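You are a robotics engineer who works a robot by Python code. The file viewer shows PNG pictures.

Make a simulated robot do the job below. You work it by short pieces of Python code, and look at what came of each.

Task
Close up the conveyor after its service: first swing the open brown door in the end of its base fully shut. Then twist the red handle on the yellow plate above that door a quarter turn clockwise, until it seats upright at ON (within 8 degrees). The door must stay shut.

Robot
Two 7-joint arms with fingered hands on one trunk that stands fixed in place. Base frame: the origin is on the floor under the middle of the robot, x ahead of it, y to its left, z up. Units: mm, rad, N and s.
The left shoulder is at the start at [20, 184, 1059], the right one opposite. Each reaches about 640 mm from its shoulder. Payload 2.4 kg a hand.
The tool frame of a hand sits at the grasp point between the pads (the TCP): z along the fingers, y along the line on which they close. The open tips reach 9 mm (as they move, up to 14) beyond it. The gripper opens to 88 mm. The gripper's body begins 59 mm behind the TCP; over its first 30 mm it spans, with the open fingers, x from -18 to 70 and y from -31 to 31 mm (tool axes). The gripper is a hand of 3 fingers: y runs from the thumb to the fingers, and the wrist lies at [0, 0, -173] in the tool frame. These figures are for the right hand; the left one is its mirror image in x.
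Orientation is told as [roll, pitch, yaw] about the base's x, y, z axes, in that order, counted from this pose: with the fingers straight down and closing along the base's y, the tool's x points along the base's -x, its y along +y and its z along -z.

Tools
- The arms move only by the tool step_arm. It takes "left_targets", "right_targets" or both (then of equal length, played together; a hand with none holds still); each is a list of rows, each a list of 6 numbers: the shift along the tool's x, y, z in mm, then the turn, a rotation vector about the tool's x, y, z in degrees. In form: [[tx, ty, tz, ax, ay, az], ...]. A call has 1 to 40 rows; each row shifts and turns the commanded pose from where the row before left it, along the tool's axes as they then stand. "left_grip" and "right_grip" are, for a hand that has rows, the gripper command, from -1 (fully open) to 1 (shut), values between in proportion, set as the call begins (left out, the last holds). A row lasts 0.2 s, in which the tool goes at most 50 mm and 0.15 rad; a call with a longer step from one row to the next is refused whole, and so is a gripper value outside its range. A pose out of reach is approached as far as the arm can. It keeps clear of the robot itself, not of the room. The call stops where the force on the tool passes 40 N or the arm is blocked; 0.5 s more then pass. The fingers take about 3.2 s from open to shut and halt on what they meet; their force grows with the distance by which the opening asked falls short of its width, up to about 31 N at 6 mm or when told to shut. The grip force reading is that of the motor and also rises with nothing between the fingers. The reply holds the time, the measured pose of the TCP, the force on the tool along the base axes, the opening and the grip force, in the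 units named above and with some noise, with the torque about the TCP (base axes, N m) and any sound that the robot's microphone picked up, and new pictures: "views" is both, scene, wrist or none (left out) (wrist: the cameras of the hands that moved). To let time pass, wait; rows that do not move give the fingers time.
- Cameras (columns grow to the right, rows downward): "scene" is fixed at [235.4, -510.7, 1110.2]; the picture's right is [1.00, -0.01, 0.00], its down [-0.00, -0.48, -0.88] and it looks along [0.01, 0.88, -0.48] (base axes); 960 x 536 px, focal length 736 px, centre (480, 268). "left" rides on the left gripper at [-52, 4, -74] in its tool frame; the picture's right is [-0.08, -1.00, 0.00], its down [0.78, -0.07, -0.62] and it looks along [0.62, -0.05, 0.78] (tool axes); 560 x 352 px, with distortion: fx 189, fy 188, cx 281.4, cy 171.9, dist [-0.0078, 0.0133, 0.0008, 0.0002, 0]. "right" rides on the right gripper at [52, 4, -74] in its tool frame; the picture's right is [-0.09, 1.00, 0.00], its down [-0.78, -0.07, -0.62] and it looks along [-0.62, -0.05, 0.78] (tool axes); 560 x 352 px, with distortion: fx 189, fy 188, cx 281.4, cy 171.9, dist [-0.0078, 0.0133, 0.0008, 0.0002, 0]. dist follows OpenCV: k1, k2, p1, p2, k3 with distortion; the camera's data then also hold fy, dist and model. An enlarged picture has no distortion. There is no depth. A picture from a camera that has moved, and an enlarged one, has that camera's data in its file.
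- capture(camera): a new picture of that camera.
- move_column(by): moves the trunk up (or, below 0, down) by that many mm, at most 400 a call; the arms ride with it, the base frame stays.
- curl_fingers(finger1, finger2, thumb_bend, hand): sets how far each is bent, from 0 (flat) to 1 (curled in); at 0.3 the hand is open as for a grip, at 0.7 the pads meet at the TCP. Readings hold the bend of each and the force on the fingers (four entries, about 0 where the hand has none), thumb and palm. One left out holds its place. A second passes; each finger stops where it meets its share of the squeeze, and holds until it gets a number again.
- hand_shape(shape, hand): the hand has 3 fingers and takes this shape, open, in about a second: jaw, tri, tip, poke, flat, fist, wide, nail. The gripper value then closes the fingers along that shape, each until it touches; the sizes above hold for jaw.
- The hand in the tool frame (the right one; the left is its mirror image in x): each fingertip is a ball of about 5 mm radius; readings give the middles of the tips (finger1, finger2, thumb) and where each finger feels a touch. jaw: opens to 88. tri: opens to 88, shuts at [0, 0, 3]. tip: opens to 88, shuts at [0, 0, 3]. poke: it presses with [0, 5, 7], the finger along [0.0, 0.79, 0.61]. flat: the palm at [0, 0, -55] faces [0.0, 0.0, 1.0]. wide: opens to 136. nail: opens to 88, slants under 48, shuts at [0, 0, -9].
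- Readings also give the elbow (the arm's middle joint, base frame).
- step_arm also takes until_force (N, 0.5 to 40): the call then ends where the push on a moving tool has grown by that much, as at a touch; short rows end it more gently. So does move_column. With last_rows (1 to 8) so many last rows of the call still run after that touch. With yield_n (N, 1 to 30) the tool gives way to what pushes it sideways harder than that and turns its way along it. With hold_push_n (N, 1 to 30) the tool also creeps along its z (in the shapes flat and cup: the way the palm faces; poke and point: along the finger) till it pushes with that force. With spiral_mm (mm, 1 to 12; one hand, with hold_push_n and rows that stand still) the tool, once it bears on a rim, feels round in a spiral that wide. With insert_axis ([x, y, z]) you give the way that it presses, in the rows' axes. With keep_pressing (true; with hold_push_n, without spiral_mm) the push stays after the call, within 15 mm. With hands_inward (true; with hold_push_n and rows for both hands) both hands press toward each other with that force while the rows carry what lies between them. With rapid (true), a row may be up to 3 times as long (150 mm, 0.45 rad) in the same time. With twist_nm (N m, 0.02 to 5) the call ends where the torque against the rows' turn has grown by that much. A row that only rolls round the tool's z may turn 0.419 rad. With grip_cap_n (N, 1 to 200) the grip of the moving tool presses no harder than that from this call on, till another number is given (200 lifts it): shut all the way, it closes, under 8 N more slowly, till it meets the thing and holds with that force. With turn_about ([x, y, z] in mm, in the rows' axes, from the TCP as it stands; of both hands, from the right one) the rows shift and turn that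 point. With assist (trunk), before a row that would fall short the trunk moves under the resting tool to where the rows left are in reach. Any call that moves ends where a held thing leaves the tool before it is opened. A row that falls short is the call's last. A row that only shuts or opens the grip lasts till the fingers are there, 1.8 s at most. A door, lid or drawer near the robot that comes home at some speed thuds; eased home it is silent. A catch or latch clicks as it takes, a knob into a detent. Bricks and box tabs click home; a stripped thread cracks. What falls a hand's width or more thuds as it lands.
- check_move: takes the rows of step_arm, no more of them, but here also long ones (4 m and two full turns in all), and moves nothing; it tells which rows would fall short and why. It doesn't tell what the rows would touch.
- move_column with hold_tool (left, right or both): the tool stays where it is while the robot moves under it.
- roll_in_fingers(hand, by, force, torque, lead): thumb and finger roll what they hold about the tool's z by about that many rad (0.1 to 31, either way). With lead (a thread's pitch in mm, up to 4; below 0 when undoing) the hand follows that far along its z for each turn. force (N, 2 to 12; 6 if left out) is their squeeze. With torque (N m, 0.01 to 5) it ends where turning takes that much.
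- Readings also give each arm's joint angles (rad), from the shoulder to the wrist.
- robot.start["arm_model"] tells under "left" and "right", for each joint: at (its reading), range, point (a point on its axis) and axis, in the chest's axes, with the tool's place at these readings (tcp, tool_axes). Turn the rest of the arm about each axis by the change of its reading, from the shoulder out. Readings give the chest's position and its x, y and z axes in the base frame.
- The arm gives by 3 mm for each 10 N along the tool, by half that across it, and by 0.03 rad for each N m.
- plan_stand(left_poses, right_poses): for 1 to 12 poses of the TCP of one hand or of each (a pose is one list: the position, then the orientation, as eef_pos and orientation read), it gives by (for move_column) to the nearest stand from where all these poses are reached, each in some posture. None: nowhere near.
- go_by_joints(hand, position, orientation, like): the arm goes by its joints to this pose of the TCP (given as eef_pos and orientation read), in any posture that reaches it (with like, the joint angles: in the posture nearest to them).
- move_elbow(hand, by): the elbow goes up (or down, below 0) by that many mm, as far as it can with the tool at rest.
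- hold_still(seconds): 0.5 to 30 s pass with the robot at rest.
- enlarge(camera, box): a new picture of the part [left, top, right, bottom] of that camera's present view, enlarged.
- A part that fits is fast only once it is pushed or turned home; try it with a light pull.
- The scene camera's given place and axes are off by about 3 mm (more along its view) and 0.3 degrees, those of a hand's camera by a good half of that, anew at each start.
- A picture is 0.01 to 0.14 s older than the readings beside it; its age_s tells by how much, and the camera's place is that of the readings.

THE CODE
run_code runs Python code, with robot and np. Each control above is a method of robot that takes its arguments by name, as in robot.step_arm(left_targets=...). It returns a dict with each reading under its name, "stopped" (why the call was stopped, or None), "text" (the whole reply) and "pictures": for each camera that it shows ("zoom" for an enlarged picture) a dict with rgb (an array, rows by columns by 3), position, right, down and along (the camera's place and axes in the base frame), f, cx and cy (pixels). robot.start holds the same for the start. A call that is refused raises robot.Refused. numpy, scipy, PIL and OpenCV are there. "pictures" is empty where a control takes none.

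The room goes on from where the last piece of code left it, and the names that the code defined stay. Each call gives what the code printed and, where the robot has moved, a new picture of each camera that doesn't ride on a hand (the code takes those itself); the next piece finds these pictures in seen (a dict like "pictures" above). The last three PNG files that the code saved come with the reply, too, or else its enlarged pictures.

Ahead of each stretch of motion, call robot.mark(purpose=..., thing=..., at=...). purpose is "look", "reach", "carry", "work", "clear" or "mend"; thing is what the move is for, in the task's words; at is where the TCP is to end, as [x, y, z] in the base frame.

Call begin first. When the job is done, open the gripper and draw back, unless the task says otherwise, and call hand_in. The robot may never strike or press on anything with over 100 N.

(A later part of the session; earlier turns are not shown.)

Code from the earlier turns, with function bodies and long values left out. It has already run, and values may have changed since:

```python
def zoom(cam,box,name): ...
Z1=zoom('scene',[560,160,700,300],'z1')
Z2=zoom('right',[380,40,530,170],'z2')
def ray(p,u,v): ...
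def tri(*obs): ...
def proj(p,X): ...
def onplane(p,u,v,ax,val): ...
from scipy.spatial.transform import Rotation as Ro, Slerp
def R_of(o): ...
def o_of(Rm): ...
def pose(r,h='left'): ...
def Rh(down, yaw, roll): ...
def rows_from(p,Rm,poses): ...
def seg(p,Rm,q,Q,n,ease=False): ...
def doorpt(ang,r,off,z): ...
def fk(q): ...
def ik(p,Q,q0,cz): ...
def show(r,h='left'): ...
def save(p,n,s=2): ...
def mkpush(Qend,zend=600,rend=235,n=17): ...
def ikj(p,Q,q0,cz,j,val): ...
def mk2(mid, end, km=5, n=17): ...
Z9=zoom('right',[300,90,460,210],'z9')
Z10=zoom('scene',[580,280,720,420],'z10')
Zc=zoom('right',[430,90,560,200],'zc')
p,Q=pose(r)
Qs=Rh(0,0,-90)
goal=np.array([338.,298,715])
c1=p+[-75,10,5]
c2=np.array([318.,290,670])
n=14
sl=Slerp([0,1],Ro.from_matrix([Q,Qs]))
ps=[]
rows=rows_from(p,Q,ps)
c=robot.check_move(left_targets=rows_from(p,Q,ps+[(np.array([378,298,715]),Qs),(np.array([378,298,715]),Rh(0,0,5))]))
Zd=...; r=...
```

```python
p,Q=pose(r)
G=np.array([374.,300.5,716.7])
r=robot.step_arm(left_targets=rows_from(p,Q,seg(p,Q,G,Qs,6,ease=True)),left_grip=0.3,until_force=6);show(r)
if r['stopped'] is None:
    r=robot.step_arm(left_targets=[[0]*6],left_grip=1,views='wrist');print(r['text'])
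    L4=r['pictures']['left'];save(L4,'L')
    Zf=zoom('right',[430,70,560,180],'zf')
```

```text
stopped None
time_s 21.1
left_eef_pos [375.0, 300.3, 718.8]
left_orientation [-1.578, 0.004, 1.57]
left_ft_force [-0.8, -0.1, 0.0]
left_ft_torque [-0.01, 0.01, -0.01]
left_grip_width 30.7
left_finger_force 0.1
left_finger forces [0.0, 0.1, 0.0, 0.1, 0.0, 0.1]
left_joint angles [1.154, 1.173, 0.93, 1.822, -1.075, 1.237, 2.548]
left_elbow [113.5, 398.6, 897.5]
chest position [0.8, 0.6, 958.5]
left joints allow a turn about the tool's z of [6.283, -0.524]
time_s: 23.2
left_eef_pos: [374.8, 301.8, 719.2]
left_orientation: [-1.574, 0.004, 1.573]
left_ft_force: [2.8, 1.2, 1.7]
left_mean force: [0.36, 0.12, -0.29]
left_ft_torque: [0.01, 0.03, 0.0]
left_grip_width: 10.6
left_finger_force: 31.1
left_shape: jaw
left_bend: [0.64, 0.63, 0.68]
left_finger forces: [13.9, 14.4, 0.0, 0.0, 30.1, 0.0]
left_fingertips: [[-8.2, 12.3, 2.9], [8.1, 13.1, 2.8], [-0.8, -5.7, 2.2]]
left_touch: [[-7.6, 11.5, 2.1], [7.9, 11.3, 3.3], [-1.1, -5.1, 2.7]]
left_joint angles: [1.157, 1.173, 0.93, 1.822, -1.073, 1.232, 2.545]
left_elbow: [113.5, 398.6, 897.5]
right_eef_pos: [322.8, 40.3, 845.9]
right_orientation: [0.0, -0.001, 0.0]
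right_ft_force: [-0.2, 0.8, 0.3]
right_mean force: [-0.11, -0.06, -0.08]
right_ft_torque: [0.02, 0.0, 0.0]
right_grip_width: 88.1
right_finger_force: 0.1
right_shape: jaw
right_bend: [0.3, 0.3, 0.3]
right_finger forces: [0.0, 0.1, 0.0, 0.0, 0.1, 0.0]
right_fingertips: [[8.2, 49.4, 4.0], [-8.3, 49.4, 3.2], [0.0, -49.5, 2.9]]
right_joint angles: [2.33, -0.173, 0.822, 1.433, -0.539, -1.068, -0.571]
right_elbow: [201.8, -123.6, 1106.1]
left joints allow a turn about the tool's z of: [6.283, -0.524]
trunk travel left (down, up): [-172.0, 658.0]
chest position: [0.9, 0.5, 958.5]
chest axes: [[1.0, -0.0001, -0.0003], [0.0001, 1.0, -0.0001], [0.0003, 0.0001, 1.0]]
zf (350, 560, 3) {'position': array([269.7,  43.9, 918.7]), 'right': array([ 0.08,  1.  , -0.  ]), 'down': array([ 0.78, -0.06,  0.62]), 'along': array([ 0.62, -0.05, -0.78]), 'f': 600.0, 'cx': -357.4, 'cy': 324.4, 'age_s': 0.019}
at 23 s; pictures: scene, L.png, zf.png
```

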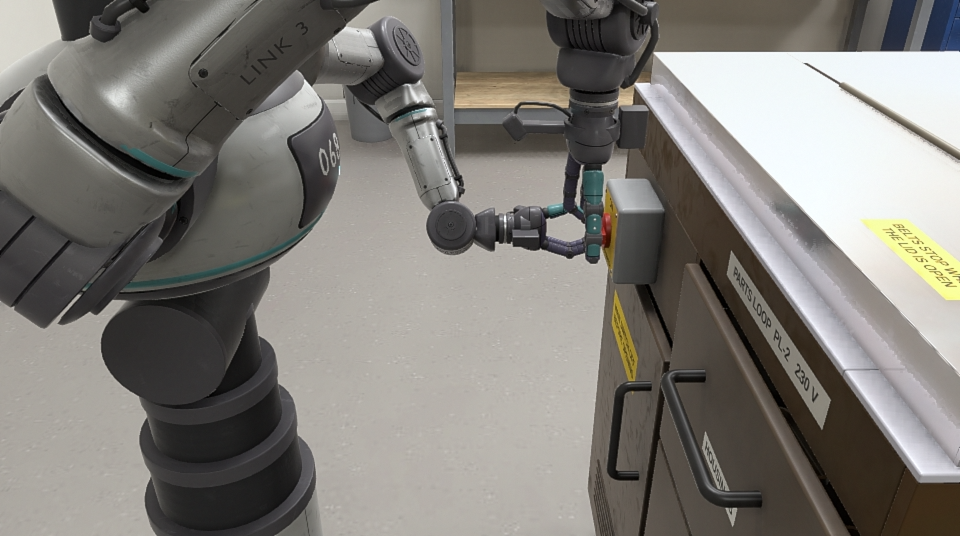

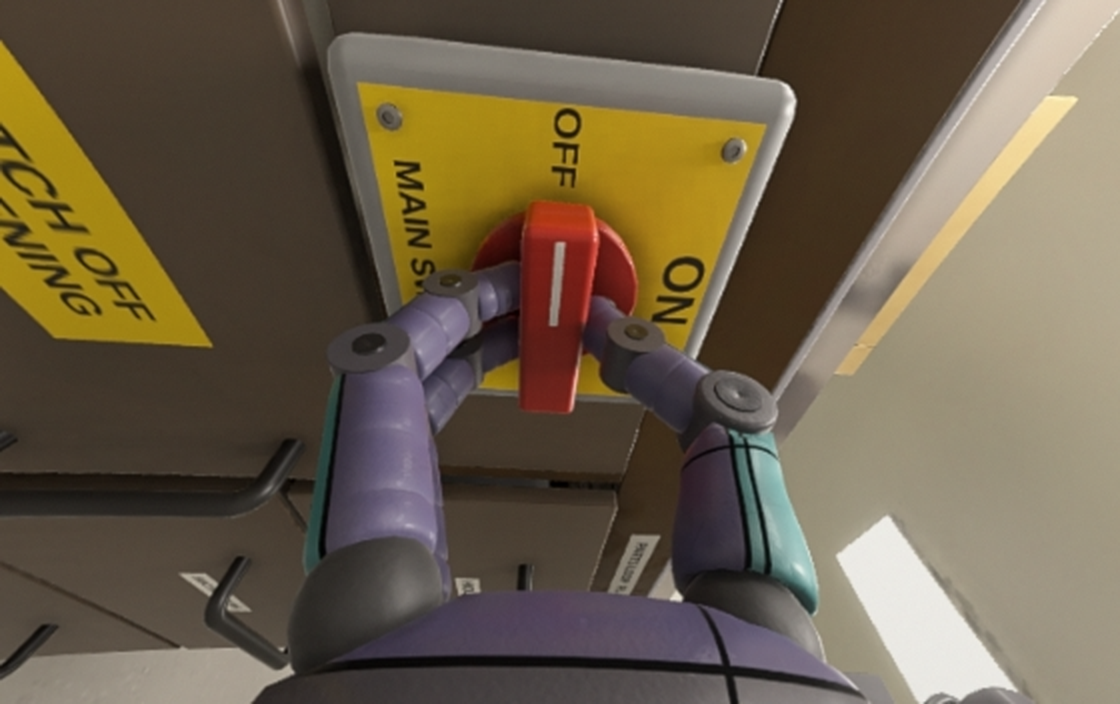

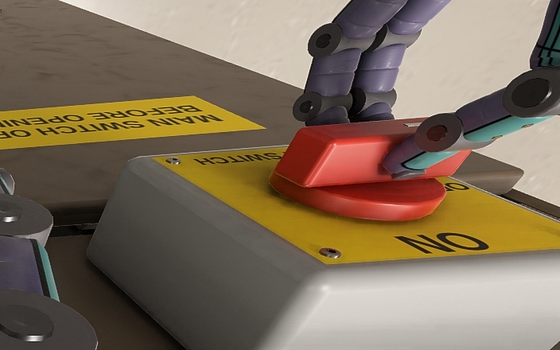

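```python
p,Q=pose(r)
robot.mark(purpose='work',thing='red handle on the yellow plate',at=[374.8,297.6,717.0])
steps=[3,5,7,8,8,8,8,8,8,7,6,5,4,3,2];print(sum(steps))
r=robot.step_arm(left_targets=[[0,0,0,0,0,s] for s in steps],turn_about=[1.0,3.2,0],twist_nm=1.0,views='wrist');show(r);print(r['left_fingertips'])
L5=r['pictures']['left'];save(L5,'L')
print(Ro.from_matrix(Q.T@pose(r)[1]).as_rotvec(degrees=True))
Zg=zoom('right',[430,70,560,180],'zg')
```

```text
90
stopped None
time_s 26.5
left_eef_pos [375.4, 297.0, 715.9]
left_orientation [2.556, -1.567, -2.553]
left_ft_force [3.5, 2.6, 1.7]
left_ft_torque [-0.02, 0.0, 0.07]
left_grip_width 10.7
left_finger_force 30.5
left_finger forces [15.8, 15.7, 0.0, 0.0, 29.0, 0.0]
left_joint angles [1.283, 1.103, 0.745, 1.824, -1.012, 1.321, 1.002]
left_elbow [137.5, 393.3, 906.0]
chest position [1.0, 0.7, 958.4]
left joints allow a turn about the tool's z of [5.585, -2.094]
heard click
[[-8.2, 12.3, 2.9], [8.1, 13.1, 2.8], [-0.8, -5.7, 2.2]]
[-0.04 -0.03 90.35]
zg (350, 560, 3) {'position': array([269.7,  44. , 918.7]), 'right': array([ 0.08,  1.  , -0.  ]), 'down': array([ 0.78, -0.06,  0.62]), 'along': array([ 0.62, -0.05, -0.78]), 'f': 600.0, 'cx': -357.4, 'cy': 324.4, 'age_s': 0.044}
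at 26 s; pictures: scene, L.png, zg.png
```

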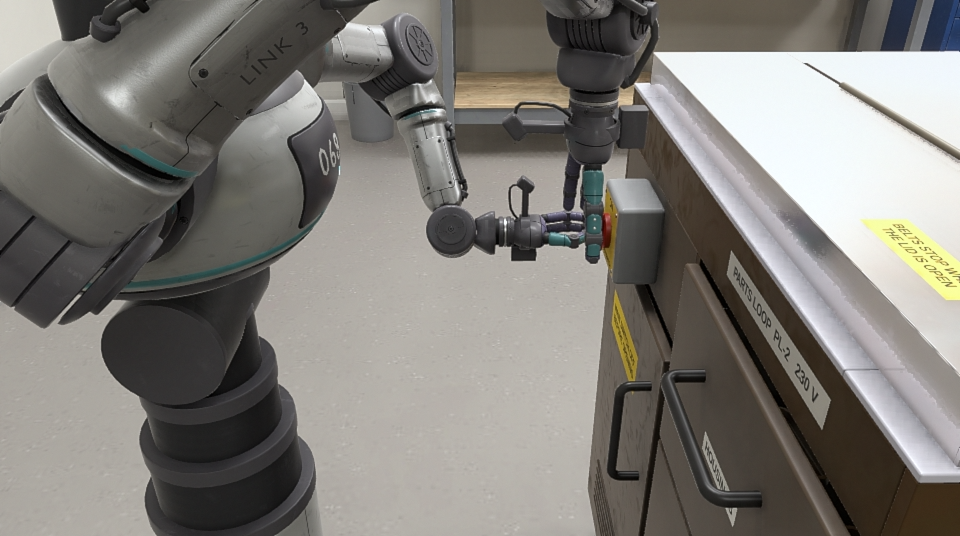

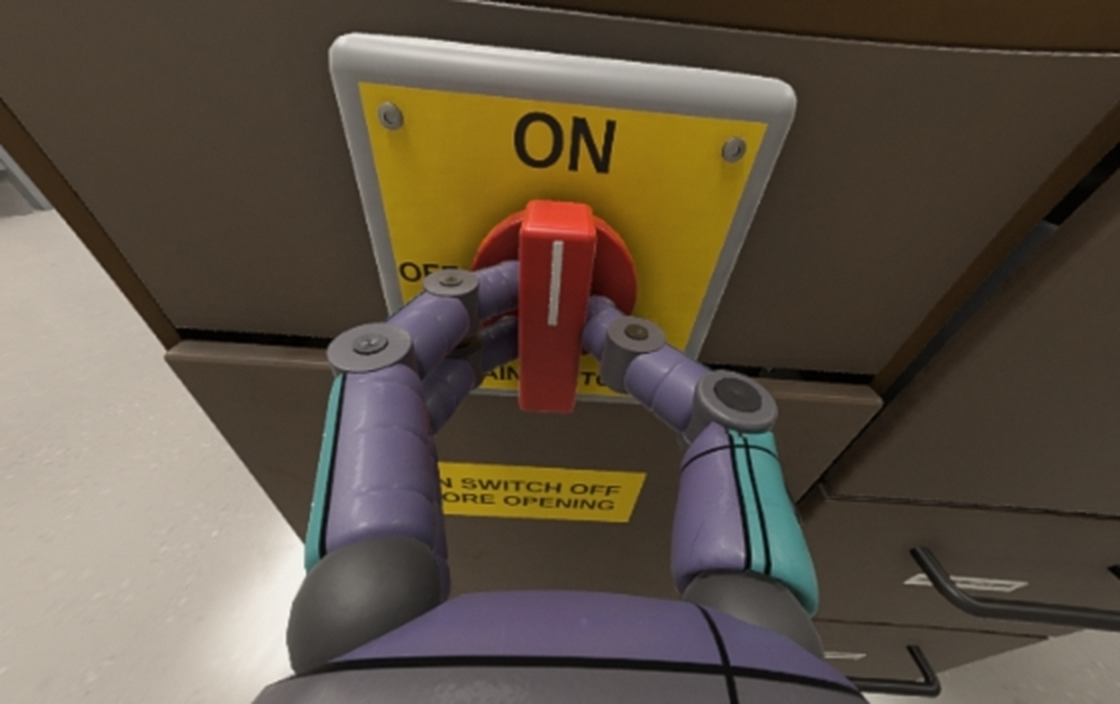

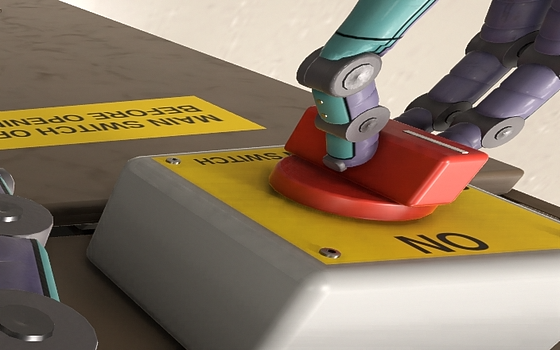

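```python
p,Q=pose(r)
back=[3,7,11,14,15,14,12,8,4]
rows=[[0]*6]*4+[[0,0,-b,0,0,0] for b in back]
c=robot.check_move(left_targets=rows);print(c['text'])
robot.mark(purpose='clear',thing='red handle on the yellow plate',at=[float(x) for x in p-Q[:,2]*sum(back)])
r=robot.step_arm(left_targets=rows,left_grip=-1,views='wrist');show(r)
L6=robot.capture(camera='left')['pictures']['left'];save(L6,'L')
u,v=proj(L6,[385,300,717]);print(u,v)
Zh=zoom('left',[int(u-70),max(0,int(v-50)),int(u+70),int(v+50)],'zh')
Zi=zoom('scene',[580,280,720,420],'zi')
```

```text
every row is in reach
left fingertips at the last pose, as now bent (base frame): [[290.0, 309.0, 724.0], [290.0, 309.0, 708.0], [289.0, 290.0, 716.0]]
stopped None
time_s 32.1
left_eef_pos [286.9, 295.7, 714.4]
left_orientation [2.221, -1.566, -2.225]
left_ft_force [0.2, -0.4, 0.3]
left_ft_torque [0.0, 0.03, 0.0]
left_grip_width 87.6
left_finger_force 0.0
left_finger forces [0.0, 0.1, 0.1, 0.1, 0.0, 0.0]
left_joint angles [1.194, 1.262, 0.609, 2.051, -1.222, 1.52, 0.93]
left_elbow [92.3, 407.6, 905.4]
chest position [0.8, 0.6, 958.4]
left joints allow a turn about the tool's z of [4.189, -2.094]
276.73676007613807 95.88032385210204
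zh (350, 560, 3) {'position': array([212.9, 300.7, 767.5]), 'right': array([-0.  , -1.  ,  0.08]), 'down': array([-0.62, -0.06, -0.78]), 'along': array([ 0.78, -0.05, -0.62]), 'f': 656.2, 'cx': 298.7, 'cy': 443.9, 'age_s': 0.04}
zi (536, 960, 3) {'position': array([ 235.4, -510.7, 1110.2]), 'right': array([ 1.  , -0.01,  0.  ]), 'down': array([-0.  , -0.48, -0.88]), 'along': array([ 0.01,  0.88, -0.48]), 'f': 2819.1, 'cx': -170.9, 'cy': -45.9, 'age_s': 0.097}
at 32 s; pictures: scene, L.png, zh.png, zi.png
```

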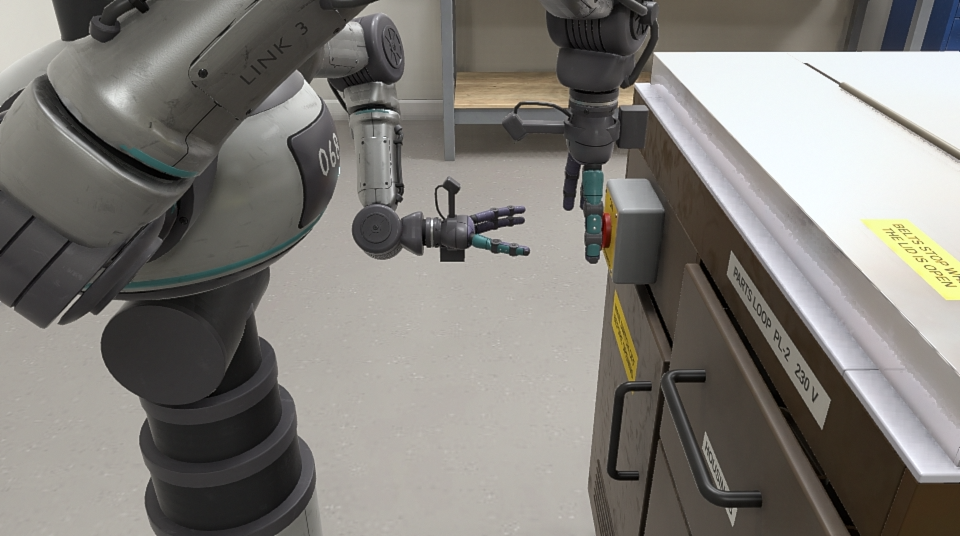

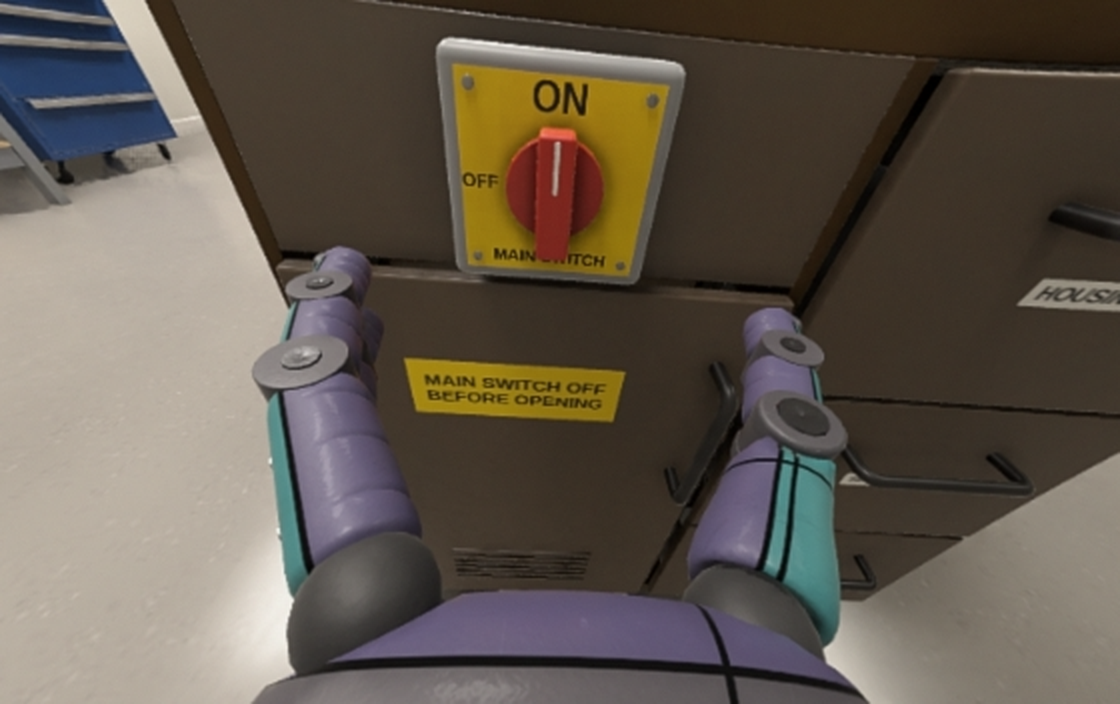

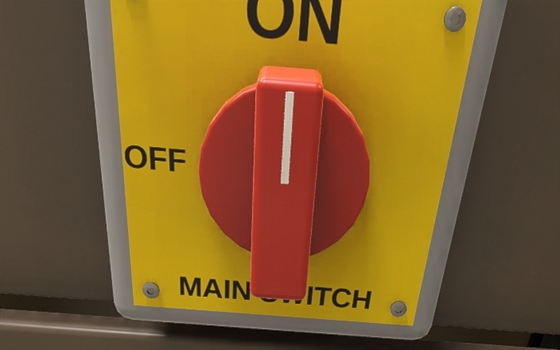

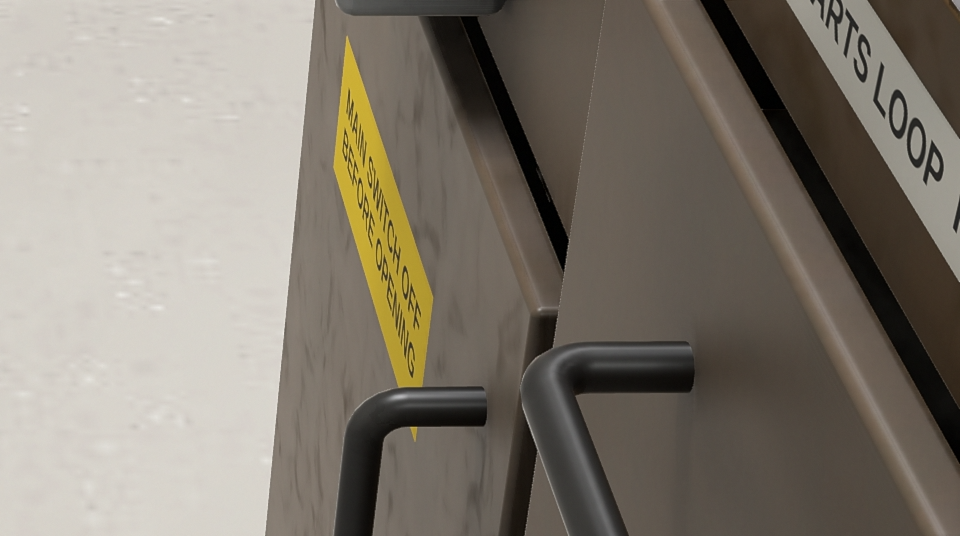

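```python
a=onplane(Zh,290,92,0,369);b=onplane(Zh,278.5,297,0,369);d=a-b
print(a,b,np.degrees(np.arctan2(d[1],d[2])))
```

```text
[369.  299.7 739.5] [369.  299.1 692.1] 0.7252242990592112
at 32 s; pictures: none, as the robot has not moved
```

Request:
hand_in()

```text
Handed in.
```

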